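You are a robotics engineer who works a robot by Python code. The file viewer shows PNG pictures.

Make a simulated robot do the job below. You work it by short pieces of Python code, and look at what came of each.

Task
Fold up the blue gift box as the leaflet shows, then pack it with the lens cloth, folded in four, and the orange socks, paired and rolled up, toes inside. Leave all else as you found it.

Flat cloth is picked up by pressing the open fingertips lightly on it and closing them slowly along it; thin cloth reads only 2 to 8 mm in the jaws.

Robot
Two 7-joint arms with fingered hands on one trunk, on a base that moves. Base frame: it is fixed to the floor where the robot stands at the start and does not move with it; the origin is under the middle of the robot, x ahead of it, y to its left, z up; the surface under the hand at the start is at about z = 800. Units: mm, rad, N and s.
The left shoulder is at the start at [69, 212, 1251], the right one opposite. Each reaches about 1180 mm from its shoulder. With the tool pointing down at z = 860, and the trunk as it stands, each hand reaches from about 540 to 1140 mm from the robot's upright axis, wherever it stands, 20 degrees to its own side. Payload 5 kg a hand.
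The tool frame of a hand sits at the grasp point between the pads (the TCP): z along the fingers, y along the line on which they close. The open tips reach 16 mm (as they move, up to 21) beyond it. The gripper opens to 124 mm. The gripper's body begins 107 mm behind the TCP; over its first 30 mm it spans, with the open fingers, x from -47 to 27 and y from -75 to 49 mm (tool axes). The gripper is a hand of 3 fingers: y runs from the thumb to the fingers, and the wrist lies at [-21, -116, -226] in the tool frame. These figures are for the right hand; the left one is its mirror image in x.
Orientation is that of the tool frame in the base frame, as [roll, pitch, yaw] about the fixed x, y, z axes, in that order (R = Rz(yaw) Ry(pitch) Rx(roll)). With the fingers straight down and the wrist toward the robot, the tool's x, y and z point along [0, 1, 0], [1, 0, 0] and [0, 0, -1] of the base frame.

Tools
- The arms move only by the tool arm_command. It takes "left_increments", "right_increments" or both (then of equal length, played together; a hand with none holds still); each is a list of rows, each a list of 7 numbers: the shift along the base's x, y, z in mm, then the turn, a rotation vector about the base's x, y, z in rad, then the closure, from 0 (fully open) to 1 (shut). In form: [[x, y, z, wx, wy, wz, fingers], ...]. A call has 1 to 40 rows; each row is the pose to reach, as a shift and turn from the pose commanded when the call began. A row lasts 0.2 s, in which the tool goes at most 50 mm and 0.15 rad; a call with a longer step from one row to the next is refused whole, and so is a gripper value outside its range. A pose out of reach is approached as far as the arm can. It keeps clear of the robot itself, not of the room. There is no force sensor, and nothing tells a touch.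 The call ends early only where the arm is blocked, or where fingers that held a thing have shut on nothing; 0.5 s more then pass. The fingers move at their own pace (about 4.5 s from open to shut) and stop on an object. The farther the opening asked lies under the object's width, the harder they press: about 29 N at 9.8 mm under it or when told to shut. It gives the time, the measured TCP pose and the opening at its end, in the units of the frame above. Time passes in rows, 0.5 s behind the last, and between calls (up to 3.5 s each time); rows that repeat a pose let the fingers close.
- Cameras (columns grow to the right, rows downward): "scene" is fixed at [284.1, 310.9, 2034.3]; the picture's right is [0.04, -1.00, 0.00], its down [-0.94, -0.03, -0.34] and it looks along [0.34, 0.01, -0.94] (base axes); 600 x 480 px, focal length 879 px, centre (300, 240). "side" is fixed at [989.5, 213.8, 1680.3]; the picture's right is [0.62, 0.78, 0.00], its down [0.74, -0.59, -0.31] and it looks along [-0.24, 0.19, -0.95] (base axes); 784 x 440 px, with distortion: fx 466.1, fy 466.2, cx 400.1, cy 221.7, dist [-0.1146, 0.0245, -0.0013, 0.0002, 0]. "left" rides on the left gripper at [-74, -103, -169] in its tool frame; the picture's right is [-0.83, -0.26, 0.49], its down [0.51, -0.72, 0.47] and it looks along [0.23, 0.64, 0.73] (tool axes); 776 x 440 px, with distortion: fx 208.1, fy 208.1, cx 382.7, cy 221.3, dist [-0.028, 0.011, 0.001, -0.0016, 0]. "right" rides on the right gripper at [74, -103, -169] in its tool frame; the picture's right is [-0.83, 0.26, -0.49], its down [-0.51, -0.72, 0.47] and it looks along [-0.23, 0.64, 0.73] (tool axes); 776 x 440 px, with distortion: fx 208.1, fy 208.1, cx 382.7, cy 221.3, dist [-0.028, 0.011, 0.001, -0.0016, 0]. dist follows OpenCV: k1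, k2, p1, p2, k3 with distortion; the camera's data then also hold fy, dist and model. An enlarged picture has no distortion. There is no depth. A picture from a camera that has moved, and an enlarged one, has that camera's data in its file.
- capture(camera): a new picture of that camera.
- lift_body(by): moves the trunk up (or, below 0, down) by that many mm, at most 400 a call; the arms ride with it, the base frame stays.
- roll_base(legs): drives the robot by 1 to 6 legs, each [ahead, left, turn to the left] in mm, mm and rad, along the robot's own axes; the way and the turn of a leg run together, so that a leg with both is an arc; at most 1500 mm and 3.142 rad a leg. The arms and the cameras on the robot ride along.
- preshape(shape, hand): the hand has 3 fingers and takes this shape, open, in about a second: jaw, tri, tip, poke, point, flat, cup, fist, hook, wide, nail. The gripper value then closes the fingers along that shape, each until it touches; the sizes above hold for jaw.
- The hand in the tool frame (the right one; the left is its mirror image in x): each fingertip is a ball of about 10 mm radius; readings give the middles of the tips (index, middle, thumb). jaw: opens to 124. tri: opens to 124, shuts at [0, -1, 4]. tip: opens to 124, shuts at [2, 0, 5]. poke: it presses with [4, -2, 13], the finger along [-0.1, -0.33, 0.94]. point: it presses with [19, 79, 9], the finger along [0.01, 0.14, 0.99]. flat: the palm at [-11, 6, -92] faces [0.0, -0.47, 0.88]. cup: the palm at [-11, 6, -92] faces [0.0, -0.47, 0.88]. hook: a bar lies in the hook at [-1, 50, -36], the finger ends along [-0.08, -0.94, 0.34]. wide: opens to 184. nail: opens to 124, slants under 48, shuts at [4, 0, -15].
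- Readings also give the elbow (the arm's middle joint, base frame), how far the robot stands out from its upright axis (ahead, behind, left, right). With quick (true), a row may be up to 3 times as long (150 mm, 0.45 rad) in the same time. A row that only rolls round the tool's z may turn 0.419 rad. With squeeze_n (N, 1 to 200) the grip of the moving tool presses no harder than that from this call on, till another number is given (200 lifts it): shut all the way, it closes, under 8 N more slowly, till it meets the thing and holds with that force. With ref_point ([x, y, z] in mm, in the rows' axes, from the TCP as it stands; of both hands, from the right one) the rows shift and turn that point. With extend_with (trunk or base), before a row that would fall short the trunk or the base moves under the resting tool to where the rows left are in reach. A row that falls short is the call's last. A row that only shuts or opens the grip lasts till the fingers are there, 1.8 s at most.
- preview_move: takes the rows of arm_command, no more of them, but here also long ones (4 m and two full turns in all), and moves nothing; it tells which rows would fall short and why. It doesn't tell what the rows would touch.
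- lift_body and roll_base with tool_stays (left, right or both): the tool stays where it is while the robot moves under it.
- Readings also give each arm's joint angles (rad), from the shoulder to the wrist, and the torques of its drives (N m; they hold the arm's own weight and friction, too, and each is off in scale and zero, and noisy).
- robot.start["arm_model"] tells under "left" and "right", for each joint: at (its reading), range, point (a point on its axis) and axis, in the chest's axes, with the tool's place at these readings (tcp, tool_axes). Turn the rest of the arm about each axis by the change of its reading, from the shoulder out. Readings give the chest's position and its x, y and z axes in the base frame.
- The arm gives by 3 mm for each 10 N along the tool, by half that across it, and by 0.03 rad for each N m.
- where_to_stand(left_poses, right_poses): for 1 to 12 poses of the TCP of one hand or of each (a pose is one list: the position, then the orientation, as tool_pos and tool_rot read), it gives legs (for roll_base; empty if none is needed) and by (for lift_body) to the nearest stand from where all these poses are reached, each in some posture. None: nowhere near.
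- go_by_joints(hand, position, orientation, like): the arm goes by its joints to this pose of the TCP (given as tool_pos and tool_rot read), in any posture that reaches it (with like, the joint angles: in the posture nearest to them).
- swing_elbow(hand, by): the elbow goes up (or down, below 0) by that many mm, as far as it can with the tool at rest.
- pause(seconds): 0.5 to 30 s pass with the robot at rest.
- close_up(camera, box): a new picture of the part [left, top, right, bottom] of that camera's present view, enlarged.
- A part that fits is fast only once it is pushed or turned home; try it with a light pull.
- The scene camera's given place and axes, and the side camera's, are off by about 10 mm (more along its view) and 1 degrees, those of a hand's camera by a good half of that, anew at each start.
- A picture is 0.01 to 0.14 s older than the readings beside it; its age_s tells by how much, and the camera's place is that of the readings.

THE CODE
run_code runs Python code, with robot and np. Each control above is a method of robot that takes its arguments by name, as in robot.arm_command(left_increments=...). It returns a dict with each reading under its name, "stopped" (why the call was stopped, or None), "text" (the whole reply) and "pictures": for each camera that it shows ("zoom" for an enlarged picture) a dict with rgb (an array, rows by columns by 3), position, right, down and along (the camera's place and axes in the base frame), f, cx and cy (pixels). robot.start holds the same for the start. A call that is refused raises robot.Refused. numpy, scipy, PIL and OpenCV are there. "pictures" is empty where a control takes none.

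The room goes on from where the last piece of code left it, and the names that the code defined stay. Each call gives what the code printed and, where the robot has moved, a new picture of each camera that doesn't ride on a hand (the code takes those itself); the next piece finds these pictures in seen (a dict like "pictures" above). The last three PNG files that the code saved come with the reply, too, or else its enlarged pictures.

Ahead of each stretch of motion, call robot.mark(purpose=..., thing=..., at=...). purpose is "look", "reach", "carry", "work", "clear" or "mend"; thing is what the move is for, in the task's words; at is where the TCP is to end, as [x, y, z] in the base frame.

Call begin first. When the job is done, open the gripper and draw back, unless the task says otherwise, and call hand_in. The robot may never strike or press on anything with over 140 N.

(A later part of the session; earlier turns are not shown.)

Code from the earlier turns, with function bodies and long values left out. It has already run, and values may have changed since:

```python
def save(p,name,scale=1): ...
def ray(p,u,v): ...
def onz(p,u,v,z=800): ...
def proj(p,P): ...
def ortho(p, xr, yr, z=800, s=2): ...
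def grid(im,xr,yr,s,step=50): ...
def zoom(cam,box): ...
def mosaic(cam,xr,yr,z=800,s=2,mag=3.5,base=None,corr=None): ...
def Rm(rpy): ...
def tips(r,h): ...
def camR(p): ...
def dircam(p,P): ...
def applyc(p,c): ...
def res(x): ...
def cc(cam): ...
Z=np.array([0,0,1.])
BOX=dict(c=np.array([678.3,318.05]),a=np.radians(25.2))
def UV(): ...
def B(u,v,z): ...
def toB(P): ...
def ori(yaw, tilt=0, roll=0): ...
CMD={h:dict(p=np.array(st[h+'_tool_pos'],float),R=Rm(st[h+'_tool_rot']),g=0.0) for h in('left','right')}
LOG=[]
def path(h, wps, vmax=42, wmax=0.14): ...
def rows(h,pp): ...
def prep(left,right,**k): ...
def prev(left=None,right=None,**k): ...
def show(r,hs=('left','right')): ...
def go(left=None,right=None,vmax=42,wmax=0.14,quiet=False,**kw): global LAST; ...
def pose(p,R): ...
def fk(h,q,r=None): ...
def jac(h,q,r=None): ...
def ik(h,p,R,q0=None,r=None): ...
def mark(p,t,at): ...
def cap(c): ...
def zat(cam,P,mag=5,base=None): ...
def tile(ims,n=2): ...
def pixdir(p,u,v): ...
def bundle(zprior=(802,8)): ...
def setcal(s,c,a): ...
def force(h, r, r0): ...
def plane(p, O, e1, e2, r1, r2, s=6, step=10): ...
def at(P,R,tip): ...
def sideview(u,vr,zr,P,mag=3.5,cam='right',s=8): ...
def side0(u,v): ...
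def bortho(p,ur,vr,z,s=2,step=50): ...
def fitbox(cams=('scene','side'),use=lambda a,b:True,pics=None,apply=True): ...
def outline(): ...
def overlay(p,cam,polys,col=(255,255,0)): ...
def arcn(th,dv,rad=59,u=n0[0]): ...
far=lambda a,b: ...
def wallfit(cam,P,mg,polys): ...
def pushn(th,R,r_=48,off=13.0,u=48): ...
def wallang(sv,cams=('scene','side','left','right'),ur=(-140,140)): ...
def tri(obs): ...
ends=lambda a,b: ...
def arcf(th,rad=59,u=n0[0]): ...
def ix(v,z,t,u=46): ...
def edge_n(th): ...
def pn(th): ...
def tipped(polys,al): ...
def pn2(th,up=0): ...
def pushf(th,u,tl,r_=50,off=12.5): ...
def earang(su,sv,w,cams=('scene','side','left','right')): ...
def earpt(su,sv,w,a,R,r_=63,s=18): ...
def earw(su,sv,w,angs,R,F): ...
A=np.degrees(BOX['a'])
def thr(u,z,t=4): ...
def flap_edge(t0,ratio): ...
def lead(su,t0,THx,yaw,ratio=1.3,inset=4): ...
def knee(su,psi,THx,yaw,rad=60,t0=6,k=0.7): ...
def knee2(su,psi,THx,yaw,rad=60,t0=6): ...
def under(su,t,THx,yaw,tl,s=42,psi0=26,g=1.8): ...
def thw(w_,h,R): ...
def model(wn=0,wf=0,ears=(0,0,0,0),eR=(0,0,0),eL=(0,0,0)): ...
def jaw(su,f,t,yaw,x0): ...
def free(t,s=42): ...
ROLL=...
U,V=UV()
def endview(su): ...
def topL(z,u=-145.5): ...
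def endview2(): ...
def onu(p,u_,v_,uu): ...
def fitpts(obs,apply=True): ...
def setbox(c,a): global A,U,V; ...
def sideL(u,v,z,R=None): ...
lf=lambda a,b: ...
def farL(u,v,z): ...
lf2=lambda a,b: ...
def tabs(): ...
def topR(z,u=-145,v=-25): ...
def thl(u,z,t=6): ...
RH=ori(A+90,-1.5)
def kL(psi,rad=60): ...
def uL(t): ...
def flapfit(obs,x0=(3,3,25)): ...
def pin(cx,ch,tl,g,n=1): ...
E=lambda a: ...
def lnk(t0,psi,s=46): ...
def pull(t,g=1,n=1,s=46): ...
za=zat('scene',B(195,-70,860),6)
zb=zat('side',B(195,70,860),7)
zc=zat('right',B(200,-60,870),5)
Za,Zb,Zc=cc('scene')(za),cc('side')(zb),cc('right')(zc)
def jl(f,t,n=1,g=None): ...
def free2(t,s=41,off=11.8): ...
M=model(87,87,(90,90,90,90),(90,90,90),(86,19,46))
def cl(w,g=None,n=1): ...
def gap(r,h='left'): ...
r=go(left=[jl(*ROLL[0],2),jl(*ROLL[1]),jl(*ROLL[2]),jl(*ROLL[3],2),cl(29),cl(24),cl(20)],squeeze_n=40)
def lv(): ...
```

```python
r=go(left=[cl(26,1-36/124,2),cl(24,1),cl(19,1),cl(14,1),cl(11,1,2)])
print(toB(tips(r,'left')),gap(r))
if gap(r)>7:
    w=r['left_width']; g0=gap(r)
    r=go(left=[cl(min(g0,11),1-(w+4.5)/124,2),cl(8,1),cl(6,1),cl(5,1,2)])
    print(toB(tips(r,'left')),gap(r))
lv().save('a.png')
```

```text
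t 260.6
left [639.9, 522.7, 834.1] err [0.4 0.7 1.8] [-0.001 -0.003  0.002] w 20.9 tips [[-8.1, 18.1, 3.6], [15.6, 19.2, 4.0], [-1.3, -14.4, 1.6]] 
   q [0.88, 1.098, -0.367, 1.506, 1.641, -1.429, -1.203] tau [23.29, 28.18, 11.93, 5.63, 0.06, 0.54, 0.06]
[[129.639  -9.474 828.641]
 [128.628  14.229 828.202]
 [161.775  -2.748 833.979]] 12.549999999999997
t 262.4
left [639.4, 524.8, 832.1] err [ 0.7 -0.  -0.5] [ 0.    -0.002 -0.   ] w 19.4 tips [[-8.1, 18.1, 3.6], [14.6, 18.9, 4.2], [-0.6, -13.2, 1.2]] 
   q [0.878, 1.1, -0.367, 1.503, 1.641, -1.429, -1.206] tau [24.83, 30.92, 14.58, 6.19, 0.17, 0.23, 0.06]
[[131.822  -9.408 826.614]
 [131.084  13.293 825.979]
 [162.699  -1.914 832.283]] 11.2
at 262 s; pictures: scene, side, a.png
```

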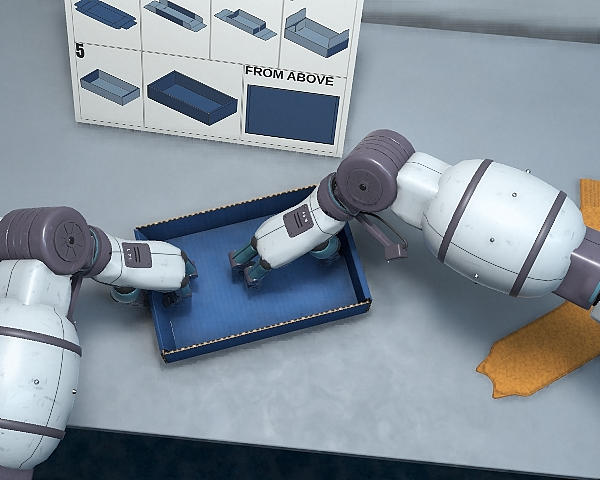

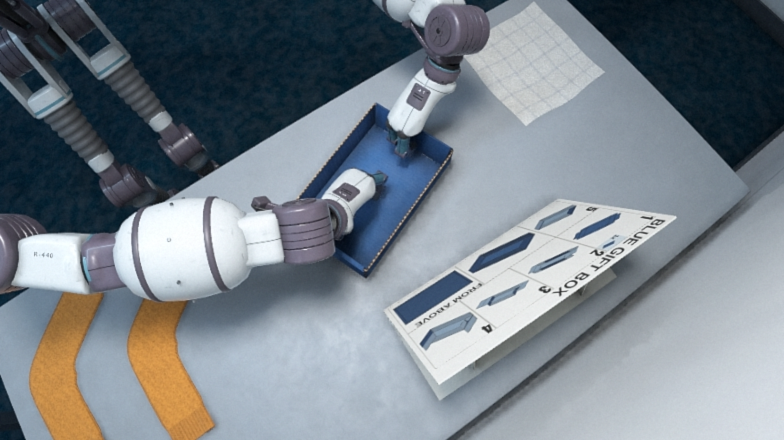

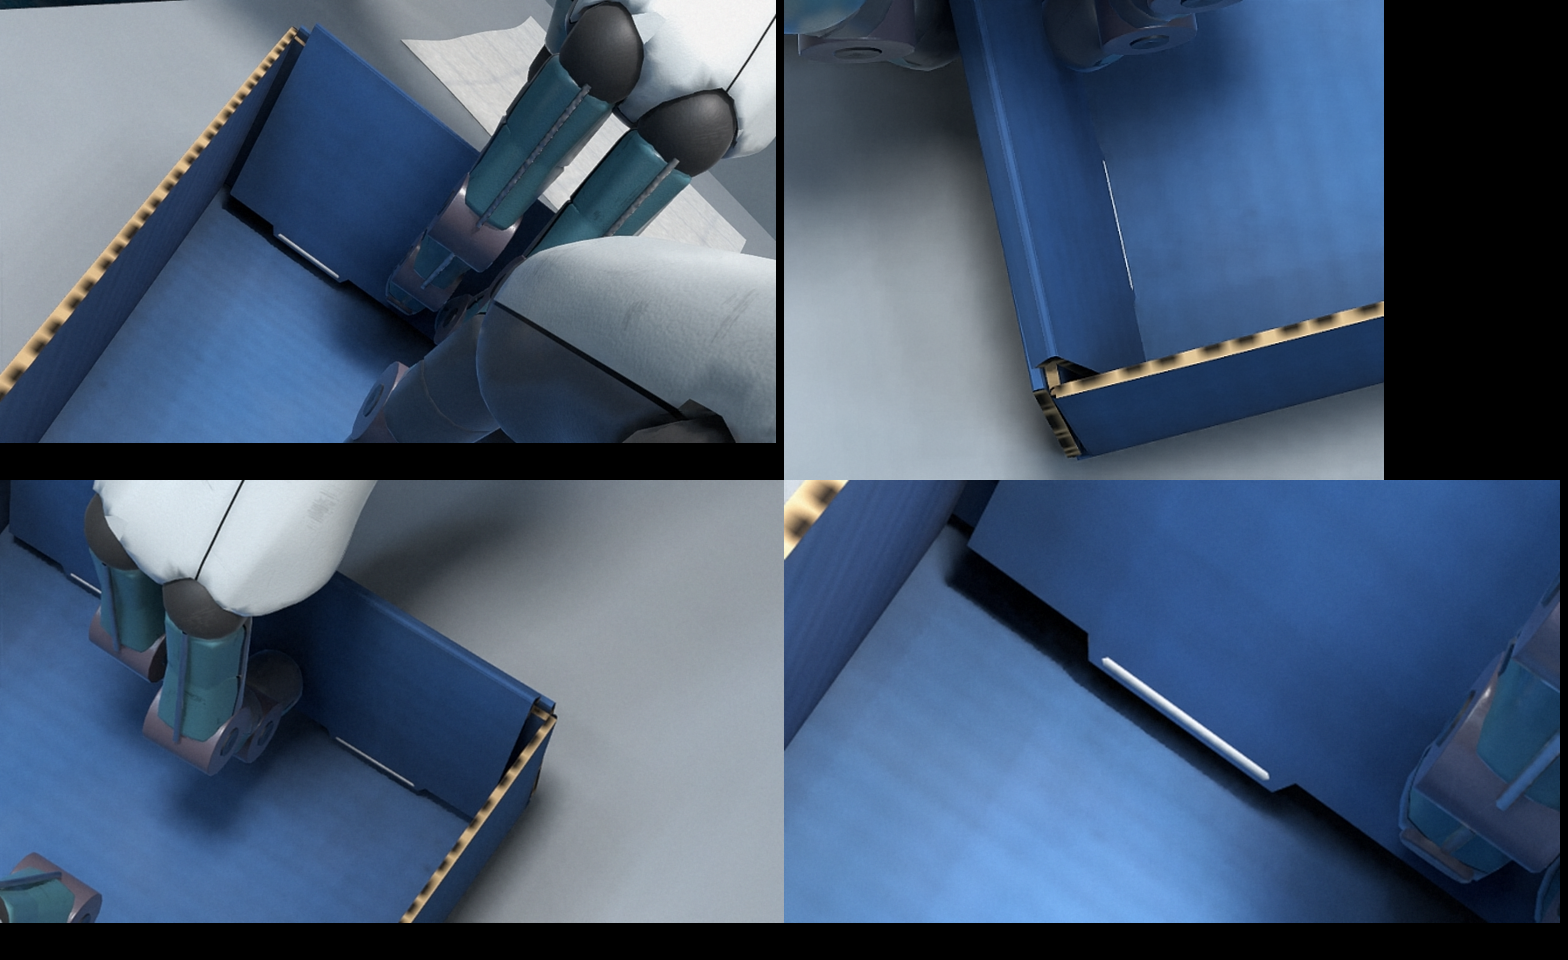

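```python
za=zat('scene',B(143,-88,862),18); zb=zat('side',B(143,-88,862),22); zc=zat('right',B(143,-88,862),16); zd=zat('side',B(143,88,862),22)
tile([za,zb,zc,zd]).save('a.png')
```

```text
at 262 s; pictures: a.png
```

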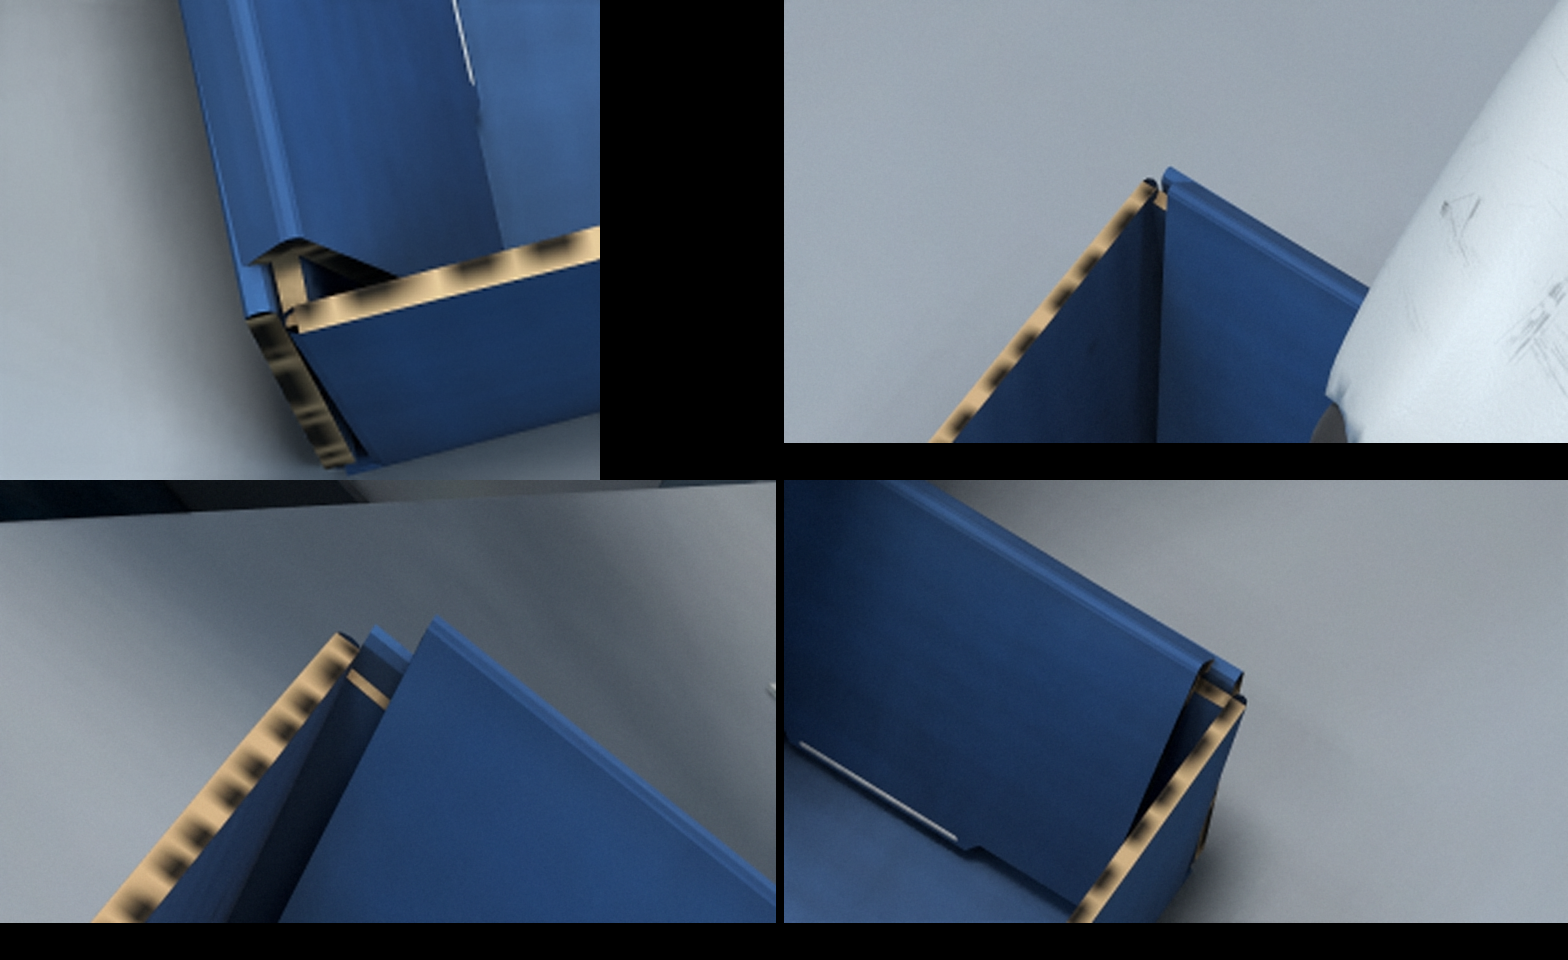

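```python
P,e=tri([(cc('scene')(za),296,238),(cc('side')(zb),386,186)]); print(toB(P),e)
P,e=tri([(cc('scene')(za),296,238),(cc('right')(zc),434,137)]); print(toB(P),e)
FRi=np.array([8.8,53.4,5.0]); RT2=ori(A+90,0,-8)
def topR2(z,u,v=-68,n=1): return (at(B(u,v,z),RT2,FRi),RT2,0.3,n)
mark('reach','blue gift box: top of the left end wall',topR2(886,138)[0])
Rw=[(B(-60,-3,830),RH,0.3,2),(B(-45,-20,875),ori(A+90,-1,-3),0.3,1),topR2(900,50,-58,2),topR2(902,110,-68,2),topR2(893,135),topR2(886,138)]
r=go(right=Rw)
print(toB(tips(r,'right')))
tile([zat('scene',B(143,-68,875),10),zat('side',B(143,-68,875),12),zat('right',B(143,-60,875),5),zat('left',B(143,-68,875),5)]).save('a.png')
```

```text
[143.279 -89.511 869.453] [0.6, 0.6]
[142.922 -88.839 869.305] [1.0, 1.0]
t 265.4
right [601.2, 445.8, 891.8] err [ 0.  -0.3 -0.4] [ 0.    -0.     0.003] w 85.5 tips [[8.5, 52.1, 5.0], [-16.2, 53.4, 4.9], [0.3, -54.5, 3.3]] 
   q [1.794, -0.164, -1.576, 1.248, 1.545, -0.897, -0.562] tau [40.55, -7.63, 17.86, 3.64, 0.79, 0.95, 0.03]
[[136.342 -67.968 885.684]
 [137.725 -43.528 889.23 ]
 [ 29.768 -59.717 888.468]]
at 265 s; pictures: scene, side, a.png
```

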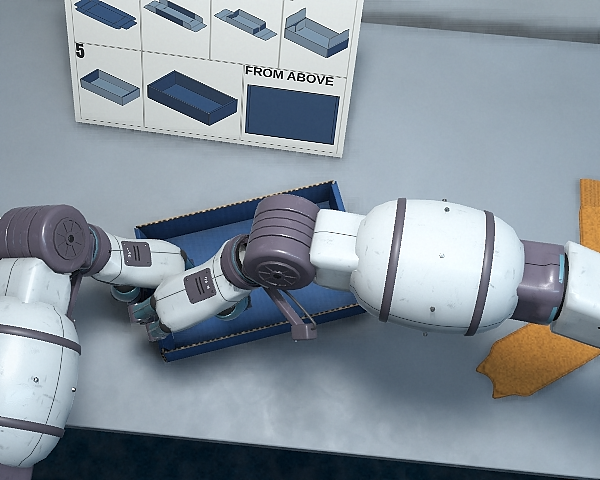

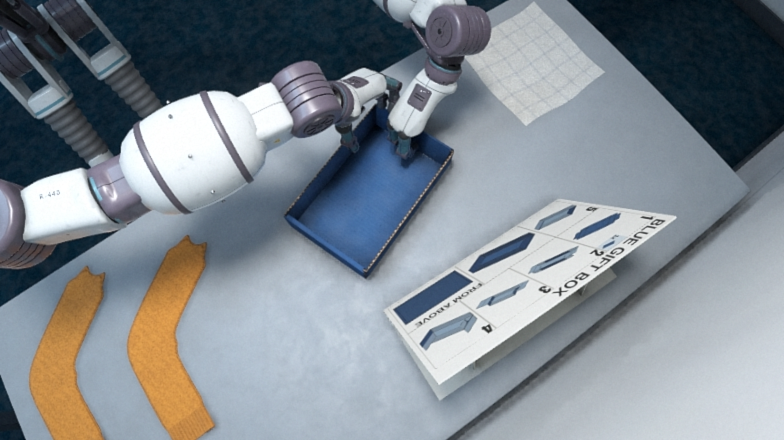

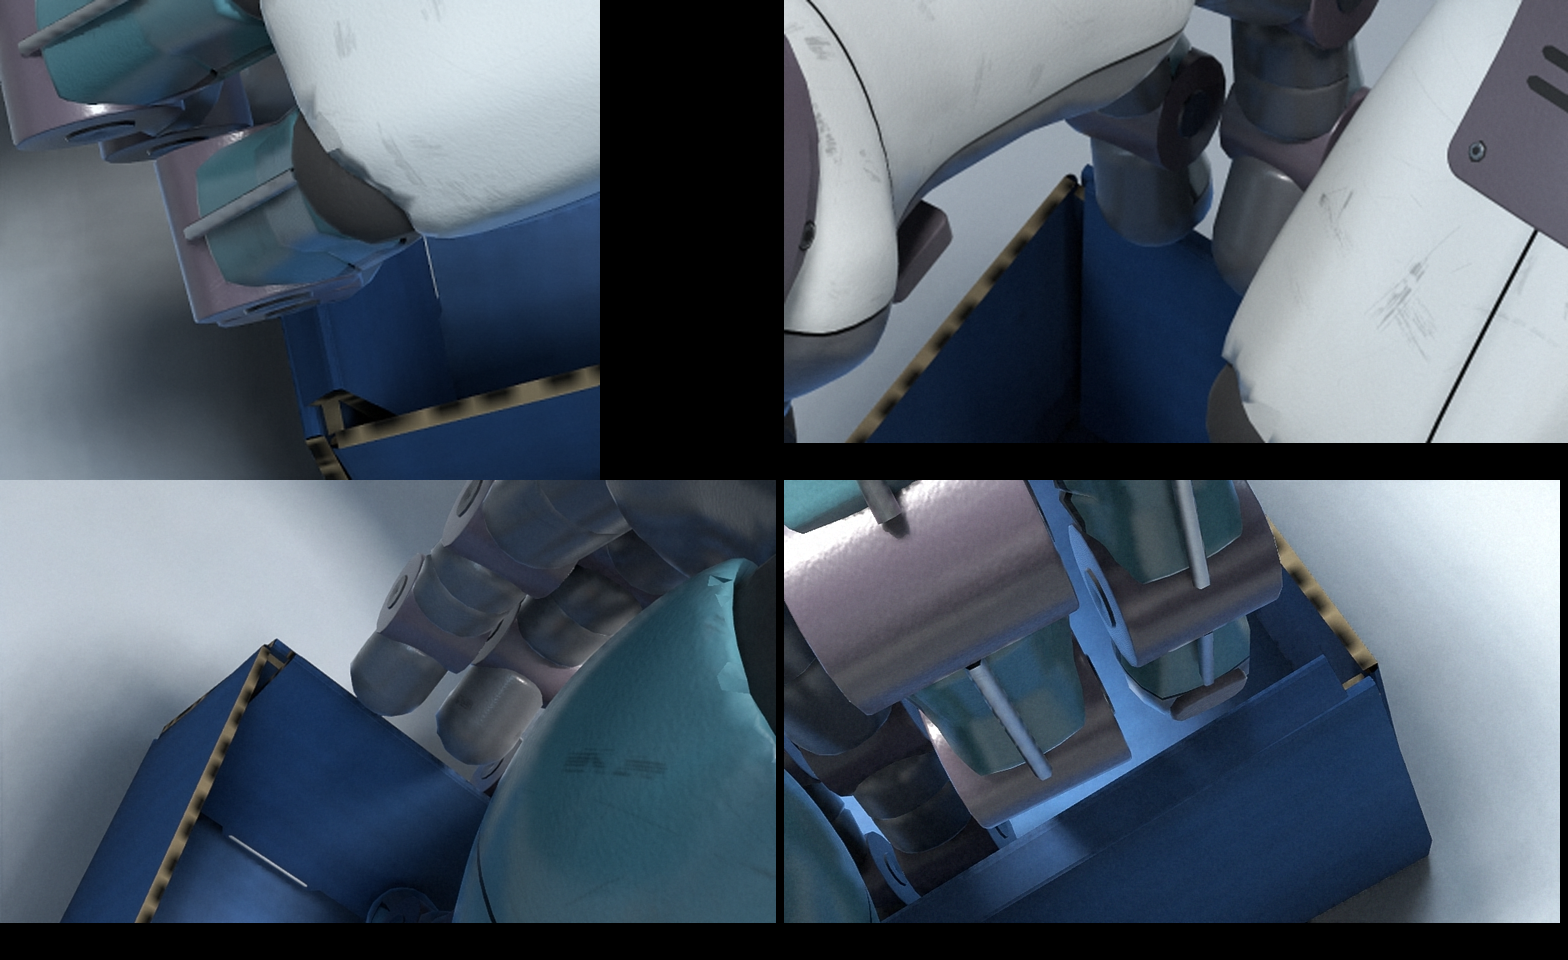

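```python
zb=zat('side',B(143,-68,875),12); zc=zat('right',B(143,-60,875),5)
P,e=tri([(cc('side')(zb),366,193),(cc('right')(zc),392,196)]); print(toB(P),e)
print('side on z=885.7',toB(onz(cc('side')(zb),366,193,885.7)))
zb2=zat('side',B(143,-88,862),22); P,e=tri([(cc('side')(zb),1083-784,183),(cc('right')(zc),295,652-480)]); print('ridge',toB(P),e)
```

```text
[137.203 -68.766 889.94 ] [0.8, 0.8]
side on z=885.7 [140.094 -70.987 885.7  ]
ridge [140.624 -86.106 872.927] [0.7, 0.7]
at 265 s; pictures: 1344_zoom.png, 1346_zoom.png, 1348_zoom.png
```

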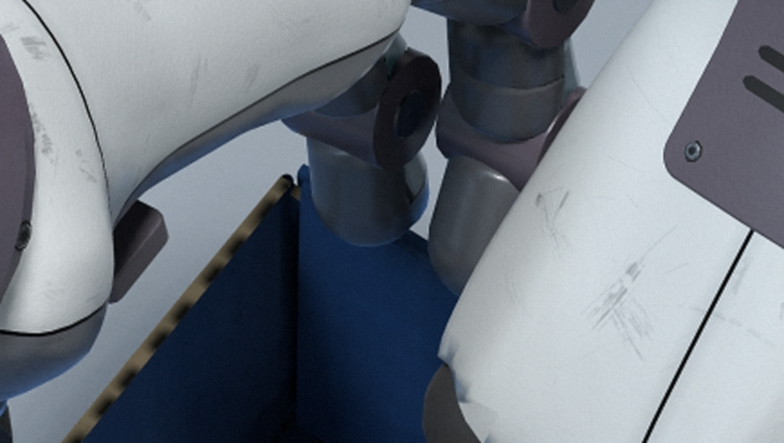

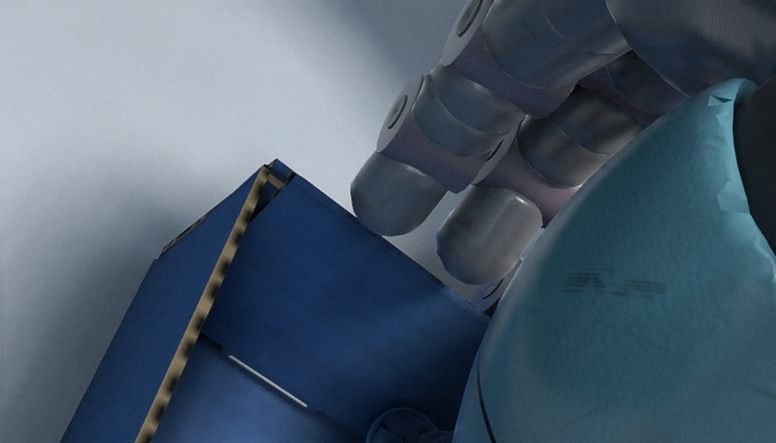

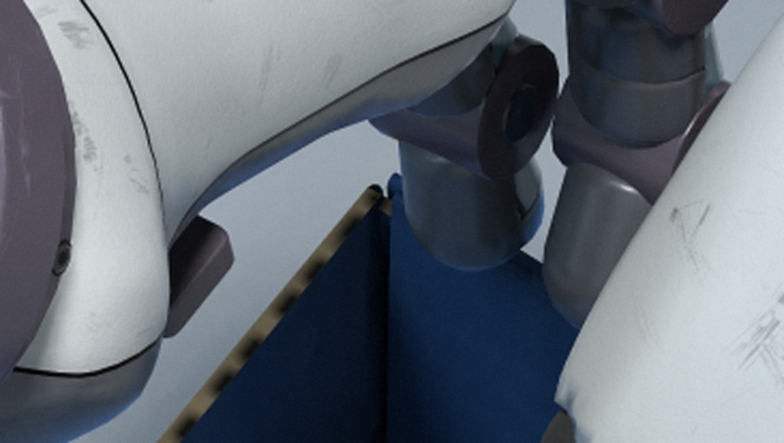

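```python
mark('work','blue gift box: press the left inner wall out against the ears and its top down',topR2(855,138)[0])
r=go(right=[topR2(879,138),topR2(871,138),topR2(869,138,n=5)],left=[cl(9,1,2),cl(9,1-24/124,2),cl(7,1),cl(5,1,2)],squeeze_n=40)
print(toB(tips(r,'left')),gap(r),toB(tips(r,'right')))
def lv(): return tile([zat('right',B(140,-49,805),10),zat('scene',B(138,-70,840),10),zat('side',B(138,55,830),10),zat('right',B(143,-60,870),6)])
lv().save('a.png')
```

```text
t 268.7
left [639.6, 525.4, 832.1] err [ 0.9  0.6 -0.5] [ 0.    -0.001  0.001] w 15.1 tips [[-8.8, 16.1, 4.1], [15.1, 17.2, 4.4], [0.3, -11.7, 1.9]] 
   q [0.871, 1.101, -0.363, 1.506, 1.641, -1.426, -1.206] tau [24.97, 32.66, 14.78, 6.46, 0.8, -0.6, 0.19]
right [600.3, 447.3, 881.1] err [-0.9  1.2  5.9] [0.02  0.01  0.003] w 85.0 tips [[9.4, 53.3, 4.6], [-16.2, 53.4, 4.9], [0.3, -54.5, 3.3]] 
   q [1.77, -0.161, -1.571, 1.243, 1.541, -0.878, -0.579] tau [34.93, -5.23, 10.8, 2.29, -0.16, -0.69, -0.25]
[[134.374  -9.738 826.333]
 [133.331  14.163 825.943]
 [161.8    -0.665 831.432]] 7.849999999999998 [[139.345 -69.388 876.462]
 [139.462 -43.984 879.638]
 [ 31.546 -60.175 876.571]]
at 269 s; pictures: scene, side, a.png
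```

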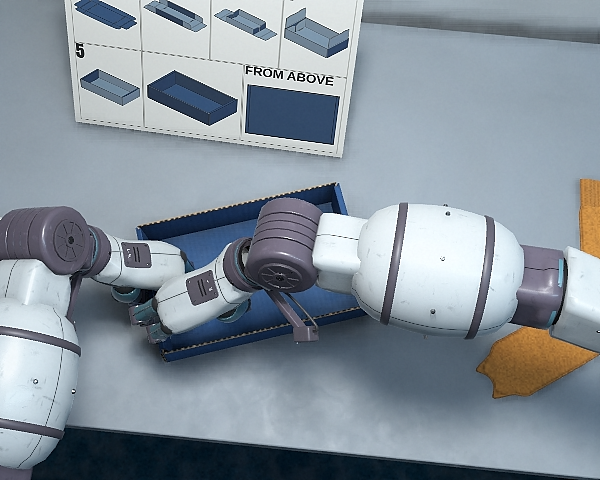

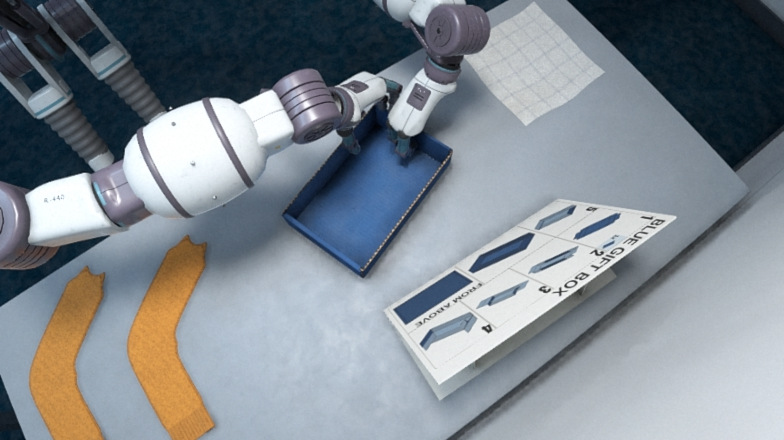

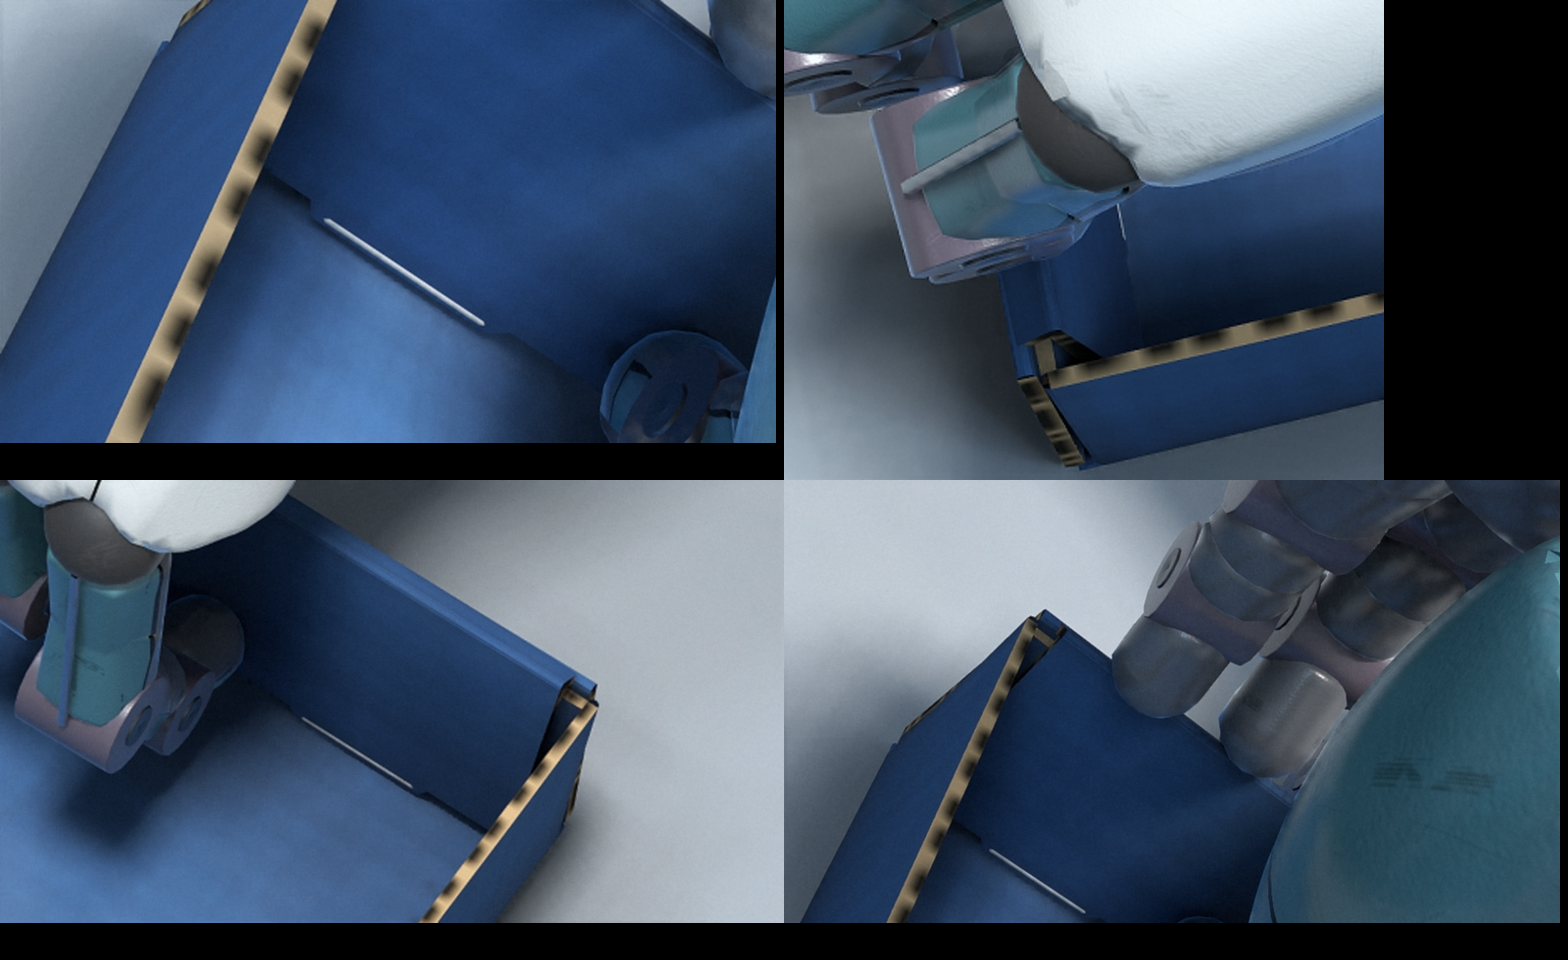

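```python
r=go(left=[cl(6,1-19.5/124,2),cl(5,1),cl(4.5,1,2)],squeeze_n=45)
print(toB(tips(r,'left')),gap(r),toB(tips(r,'right')))
lv().save('a.png')
```

```text
t 270.6
left [638.6, 525.1, 832.1] err [-0.   0.  -0.6] [-0. -0. -0.] w 13.6 tips [[-8.4, 14.2, 4.1], [16.3, 15.9, 3.7], [-0.4, -10.1, 1.2]] 
   q [0.871, 1.101, -0.365, 1.506, 1.642, -1.428, -1.206] tau [27.11, 32.55, 15.61, 7.24, 0.73, 0.64, 0.12]
[[136.264 -10.403 826.54 ]
 [134.527  14.297 826.76 ]
 [160.127  -2.398 831.961]] 4.649999999999999 [[138.465 -66.845 875.424]
 [138.778 -43.437 878.432]
 [ 30.862 -59.658 875.579]]
at 271 s; pictures: scene, side, a.png
```

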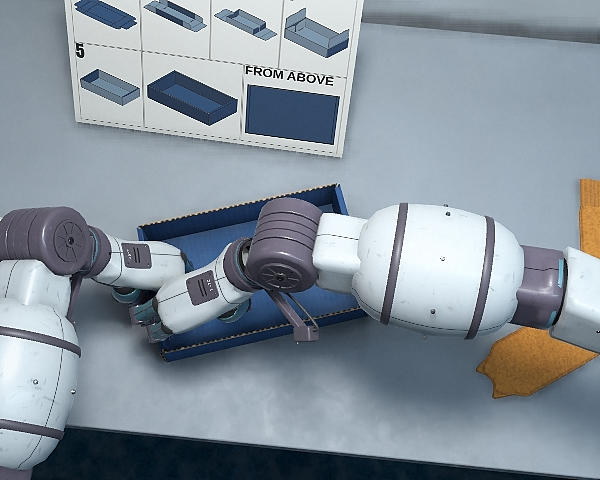

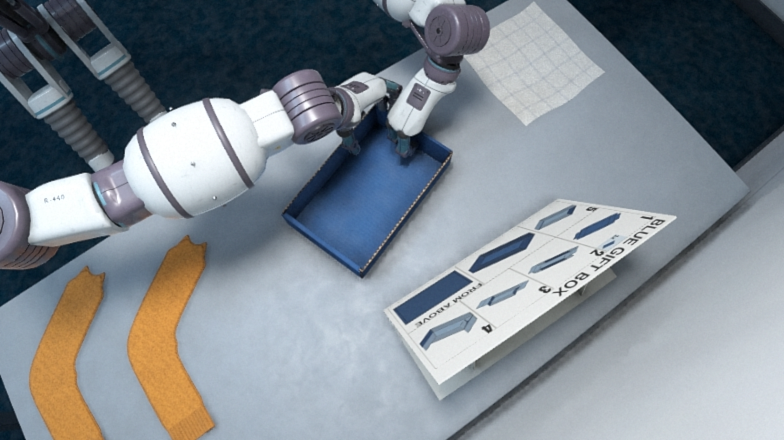

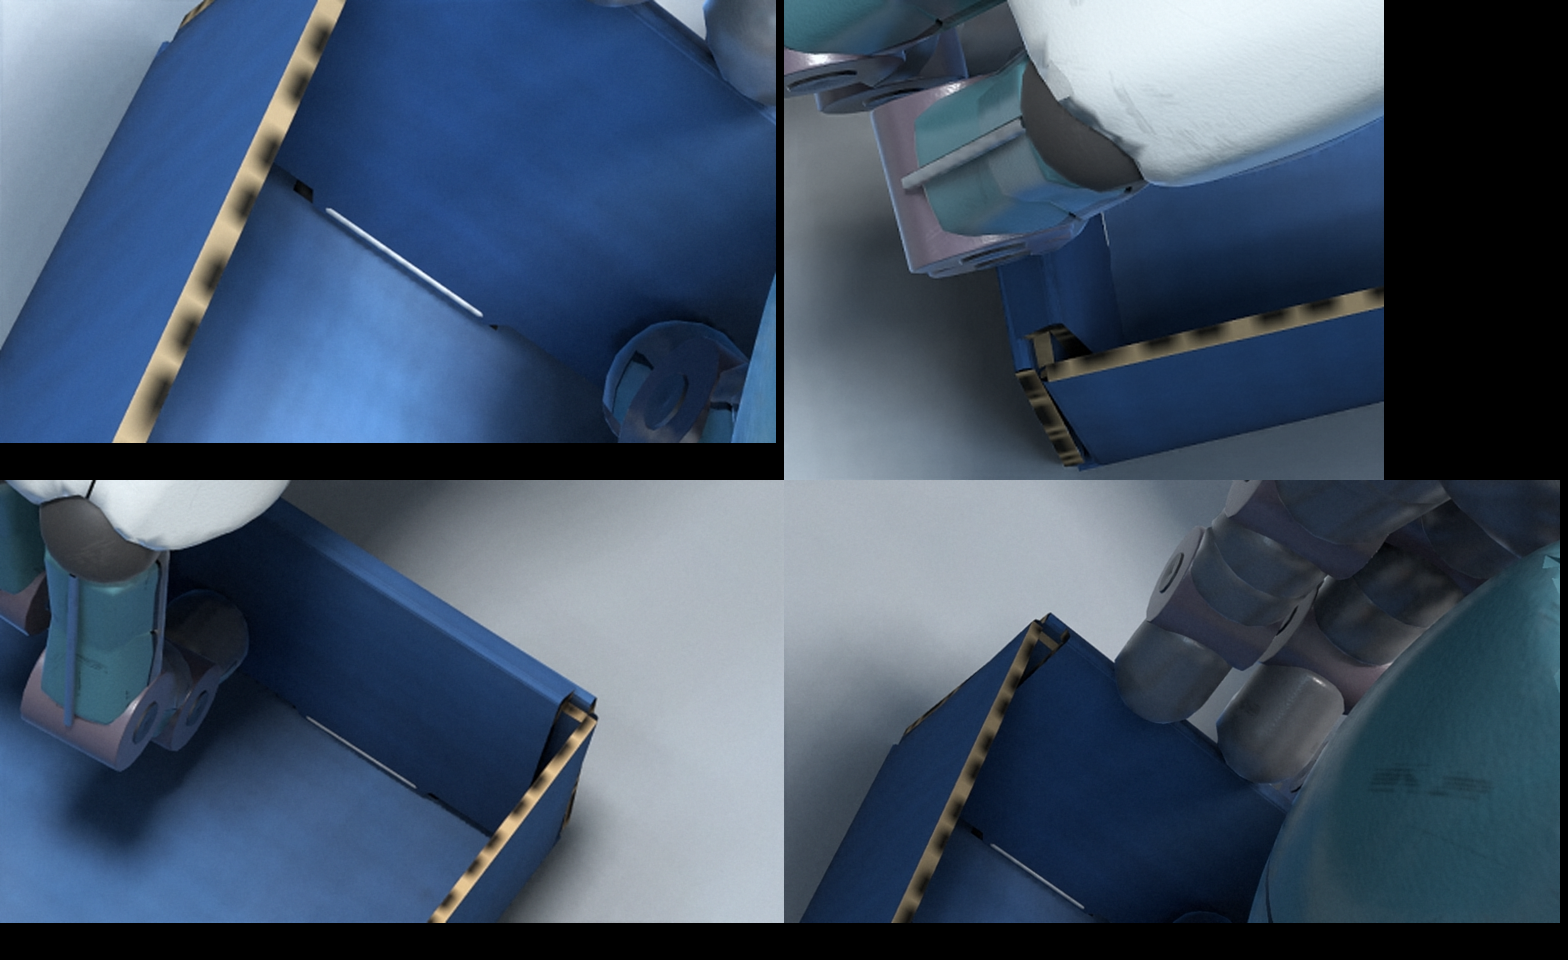

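```python
r=go(left=[cl(4.5,1-17.5/124,2),cl(4,1),cl(3.5,1,2)],right=[topR2(872,138,n=5)],squeeze_n=45)
print(toB(tips(r,'left')),gap(r),toB(tips(r,'right')))
lv().save('a.png')
```

```text
t 272.3
left [638.5, 525.9, 832.4] err [ 0.   0.4 -0.3] [-0.001  0.002 -0.002] w 11.0 tips [[-8.8, 15.5, 3.8], [16.3, 15.9, 3.7], [-0.2, -9.1, 1.8]] 
   q [0.871, 1.103, -0.363, 1.506, 1.644, -1.429, -1.208] tau [26.71, 32.66, 15.14, 6.07, 0.25, 0.58, 0.06]
right [601.2, 446.8, 881.0] err [0.  0.7 2.8] [0.013 0.006 0.003] w 85.5 tips [[9.2, 53.4, 5.7], [-16.2, 53.4, 4.9], [0.3, -54.5, 3.3]] 
   q [1.772, -0.162, -1.573, 1.241, 1.538, -0.885, -0.574] tau [38.09, -6.23, 12.91, 3.43, 0.24, -0.17, -0.06]
[[135.754 -10.716 827.02 ]
 [135.29   14.383 827.028]
 [159.992  -2.054 831.56 ]] 4.299999999999997 [[138.692 -68.3   874.861]
 [138.715 -43.251 879.147]
 [ 30.781 -59.447 876.903]]
at 272 s; pictures: scene, side, a.png
```

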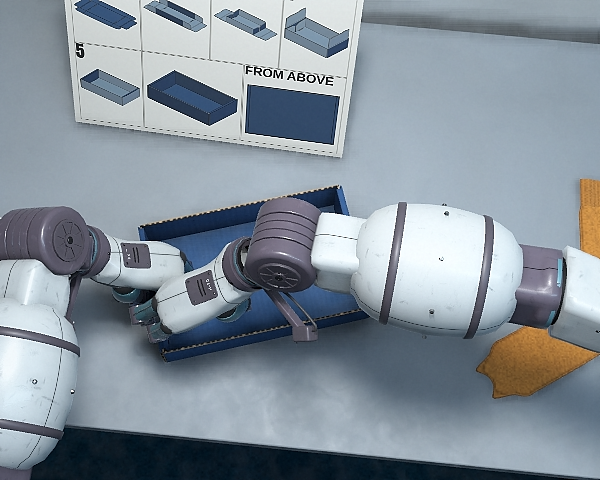

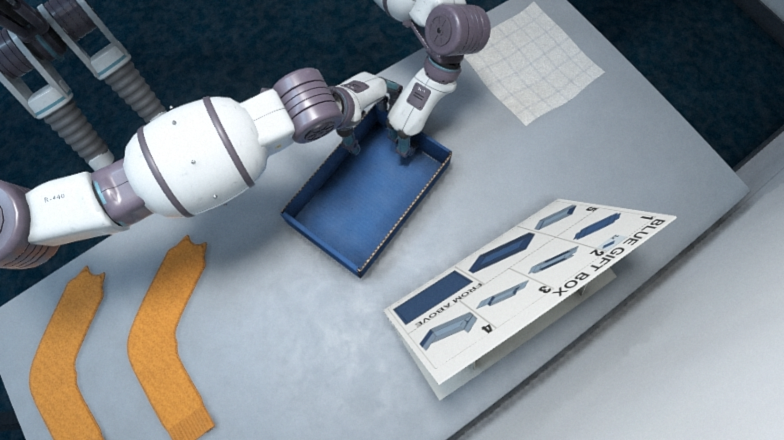

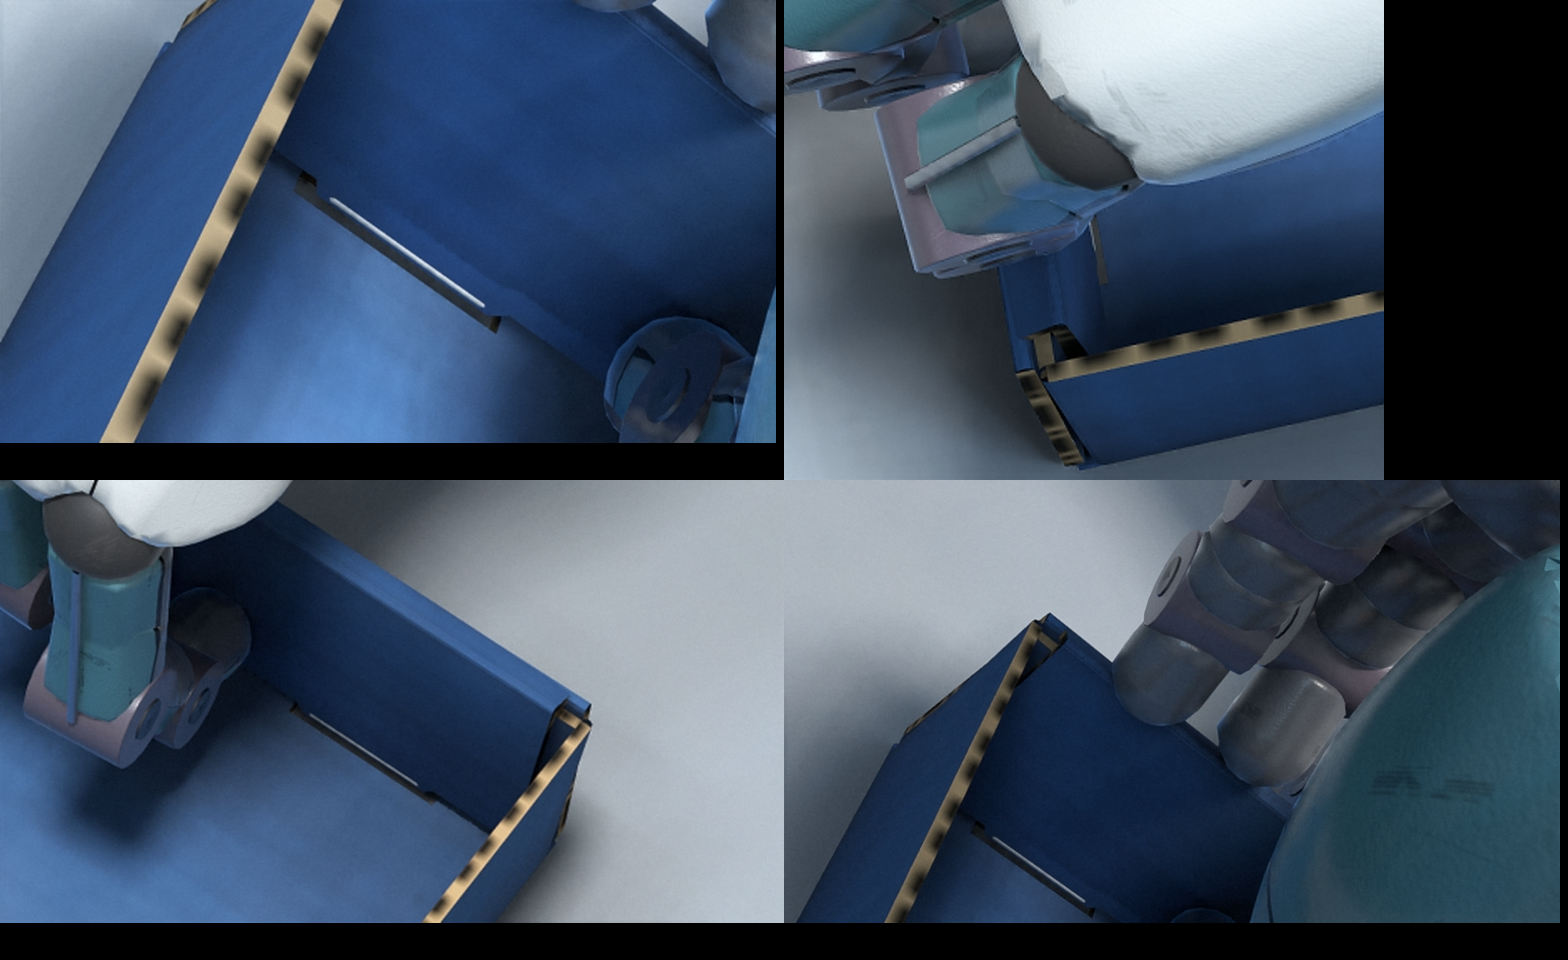

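```python
c=CMD['left']
r=go(right=[topR2(864,138,n=2),topR2(853,137.5,n=3)],left=[(c['p'],c['R'],1,2),(c['p']-3*Z,c['R'],1,3)],squeeze_n=8)
print(toB(tips(r,'left')),gap(r),toB(tips(r,'right')))
lv().save('a.png')
```

```text
t 273.7
left [638.3, 525.0, 831.5] err [-0.2 -0.5  1.8] [ 0.002 -0.001 -0.   ] w 12.8 tips [[-8.3, 16.0, 4.1], [16.3, 15.9, 3.7], [1.4, -11.2, 2.3]] 
   q [0.871, 1.1, -0.365, 1.501, 1.639, -1.428, -1.21] tau [23.54, 32.17, 12.89, 6.04, 0.2, -0.44, 0.09]
right [600.0, 448.1, 875.2] err [-1.3  2.4 16. ] [0.055 0.012 0.004] w 85.0 tips [[7.9, 53.0, 4.9], [-16.4, 55.3, 5.3], [0.3, -54.5, 3.3]] 
   q [1.742, -0.15, -1.56, 1.243, 1.536, -0.853, -0.602] tau [25.12, -2.65, -0.75, 0.12, -1.42, -3.75, -0.4]
[[134.473 -10.608 825.704]
 [134.525  13.992 826.162]
 [161.326  -0.912 830.407]] 6.649999999999999 [[140.029 -67.936 872.199]
 [142.261 -43.837 875.396]
 [ 32.582 -60.162 868.845]]
at 274 s; pictures: scene, side, a.png
```

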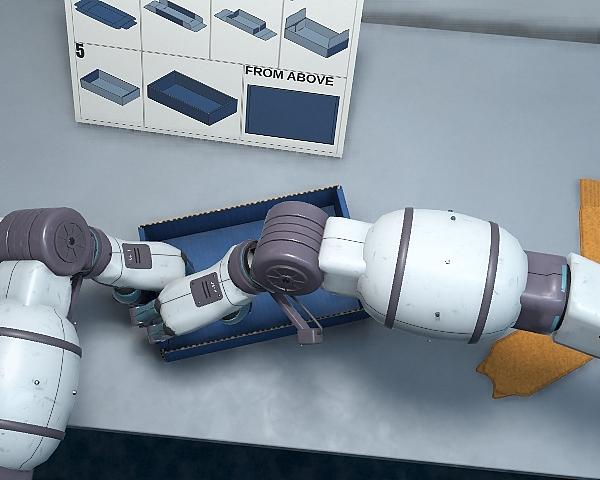

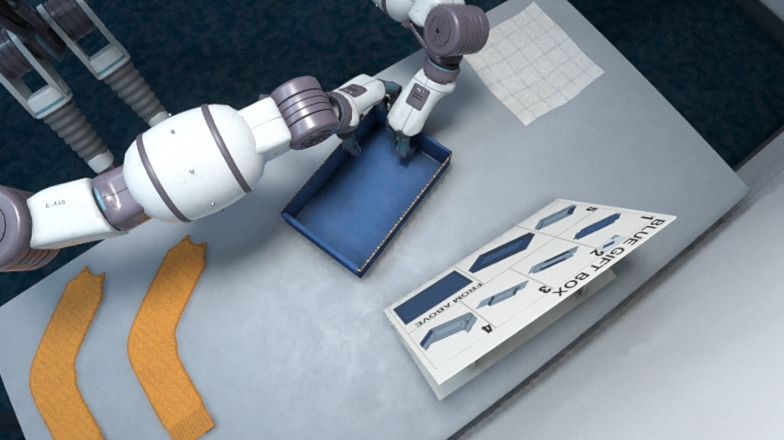

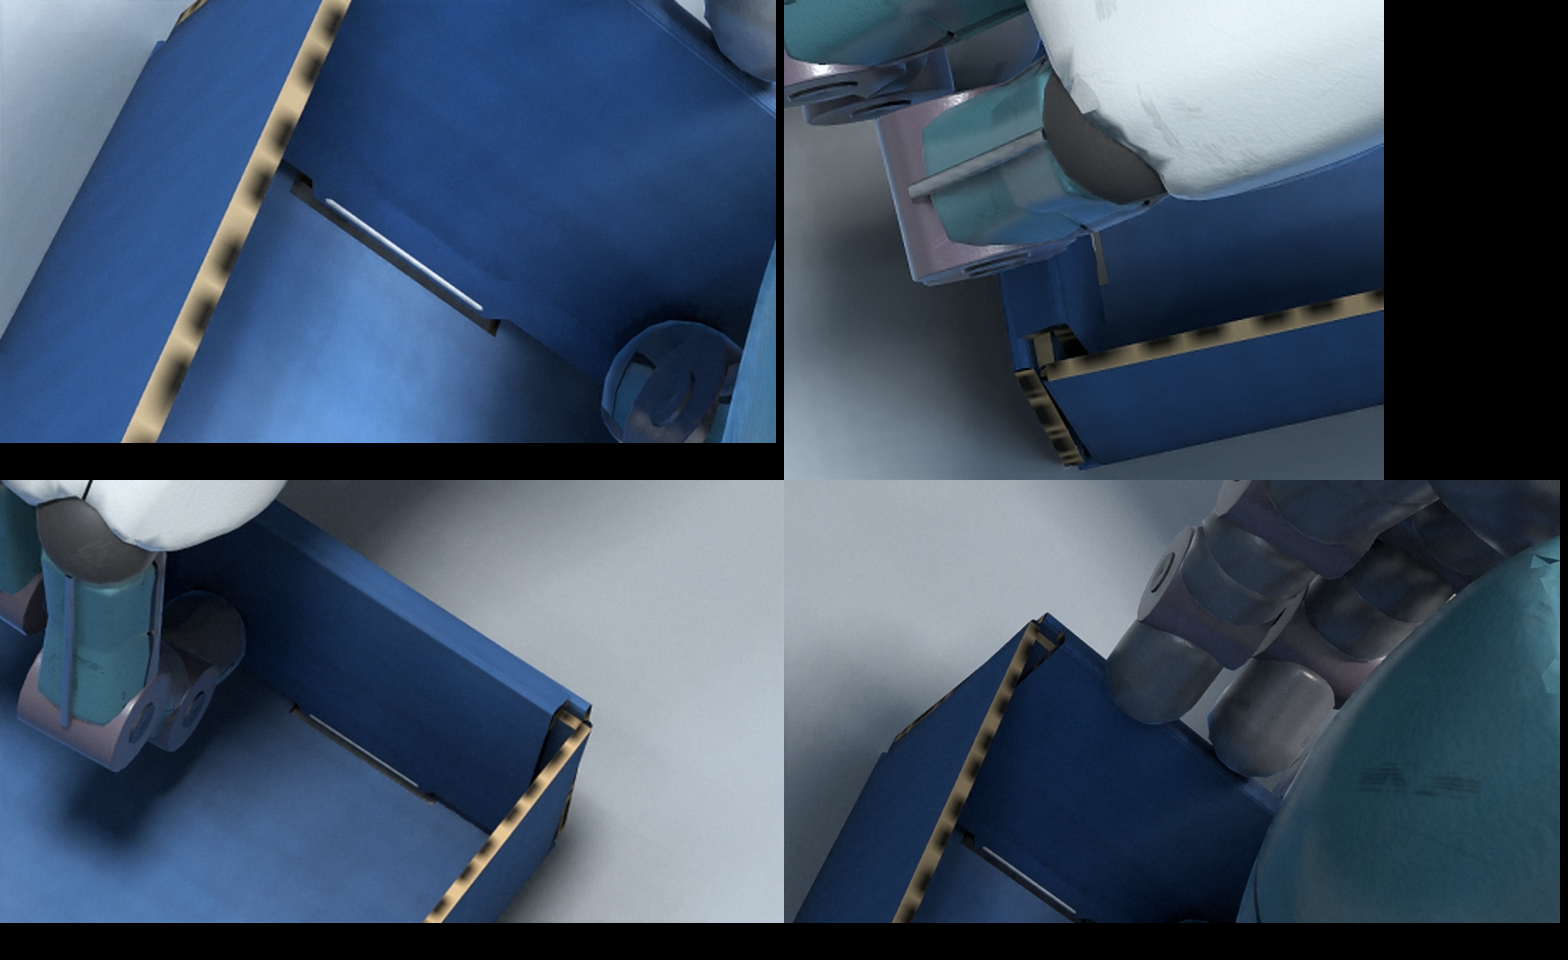

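```python
r1=LOG[-2]
r=go(right=[topR2(843,136.5,n=2),topR2(833,135,n=2)])
print(toB(tips(r,'left')),gap(r),toB(tips(r,'right')),force('right',r,r1))
lv().save('a.png')
```

```text
t 275.1
right [599.3, 448.6, 869.6] err [-2.7  5.3 30.4] [0.114 0.022 0.   ] w 87.3 tips [[8.4, 56.0, 4.7], [-15.7, 57.9, 4.4], [0.3, -54.5, 3.3]] 
   q [1.717, -0.129, -1.557, 1.257, 1.552, -0.799, -0.63] tau [12.93, 2.31, -17.35, -5.02, -3.75, -8.63, -0.79]
[[137.775 -12.864 827.265]
 [136.72   12.041 826.117]
 [163.174  -2.097 831.548]] 5.800000000000001 [[143.787 -68.758 870.179]
 [145.244 -44.975 874.27 ]
 [ 33.728 -60.872 860.045]] [-0.798  6.713 53.255]
at 275 s; pictures: scene, side, a.png
```

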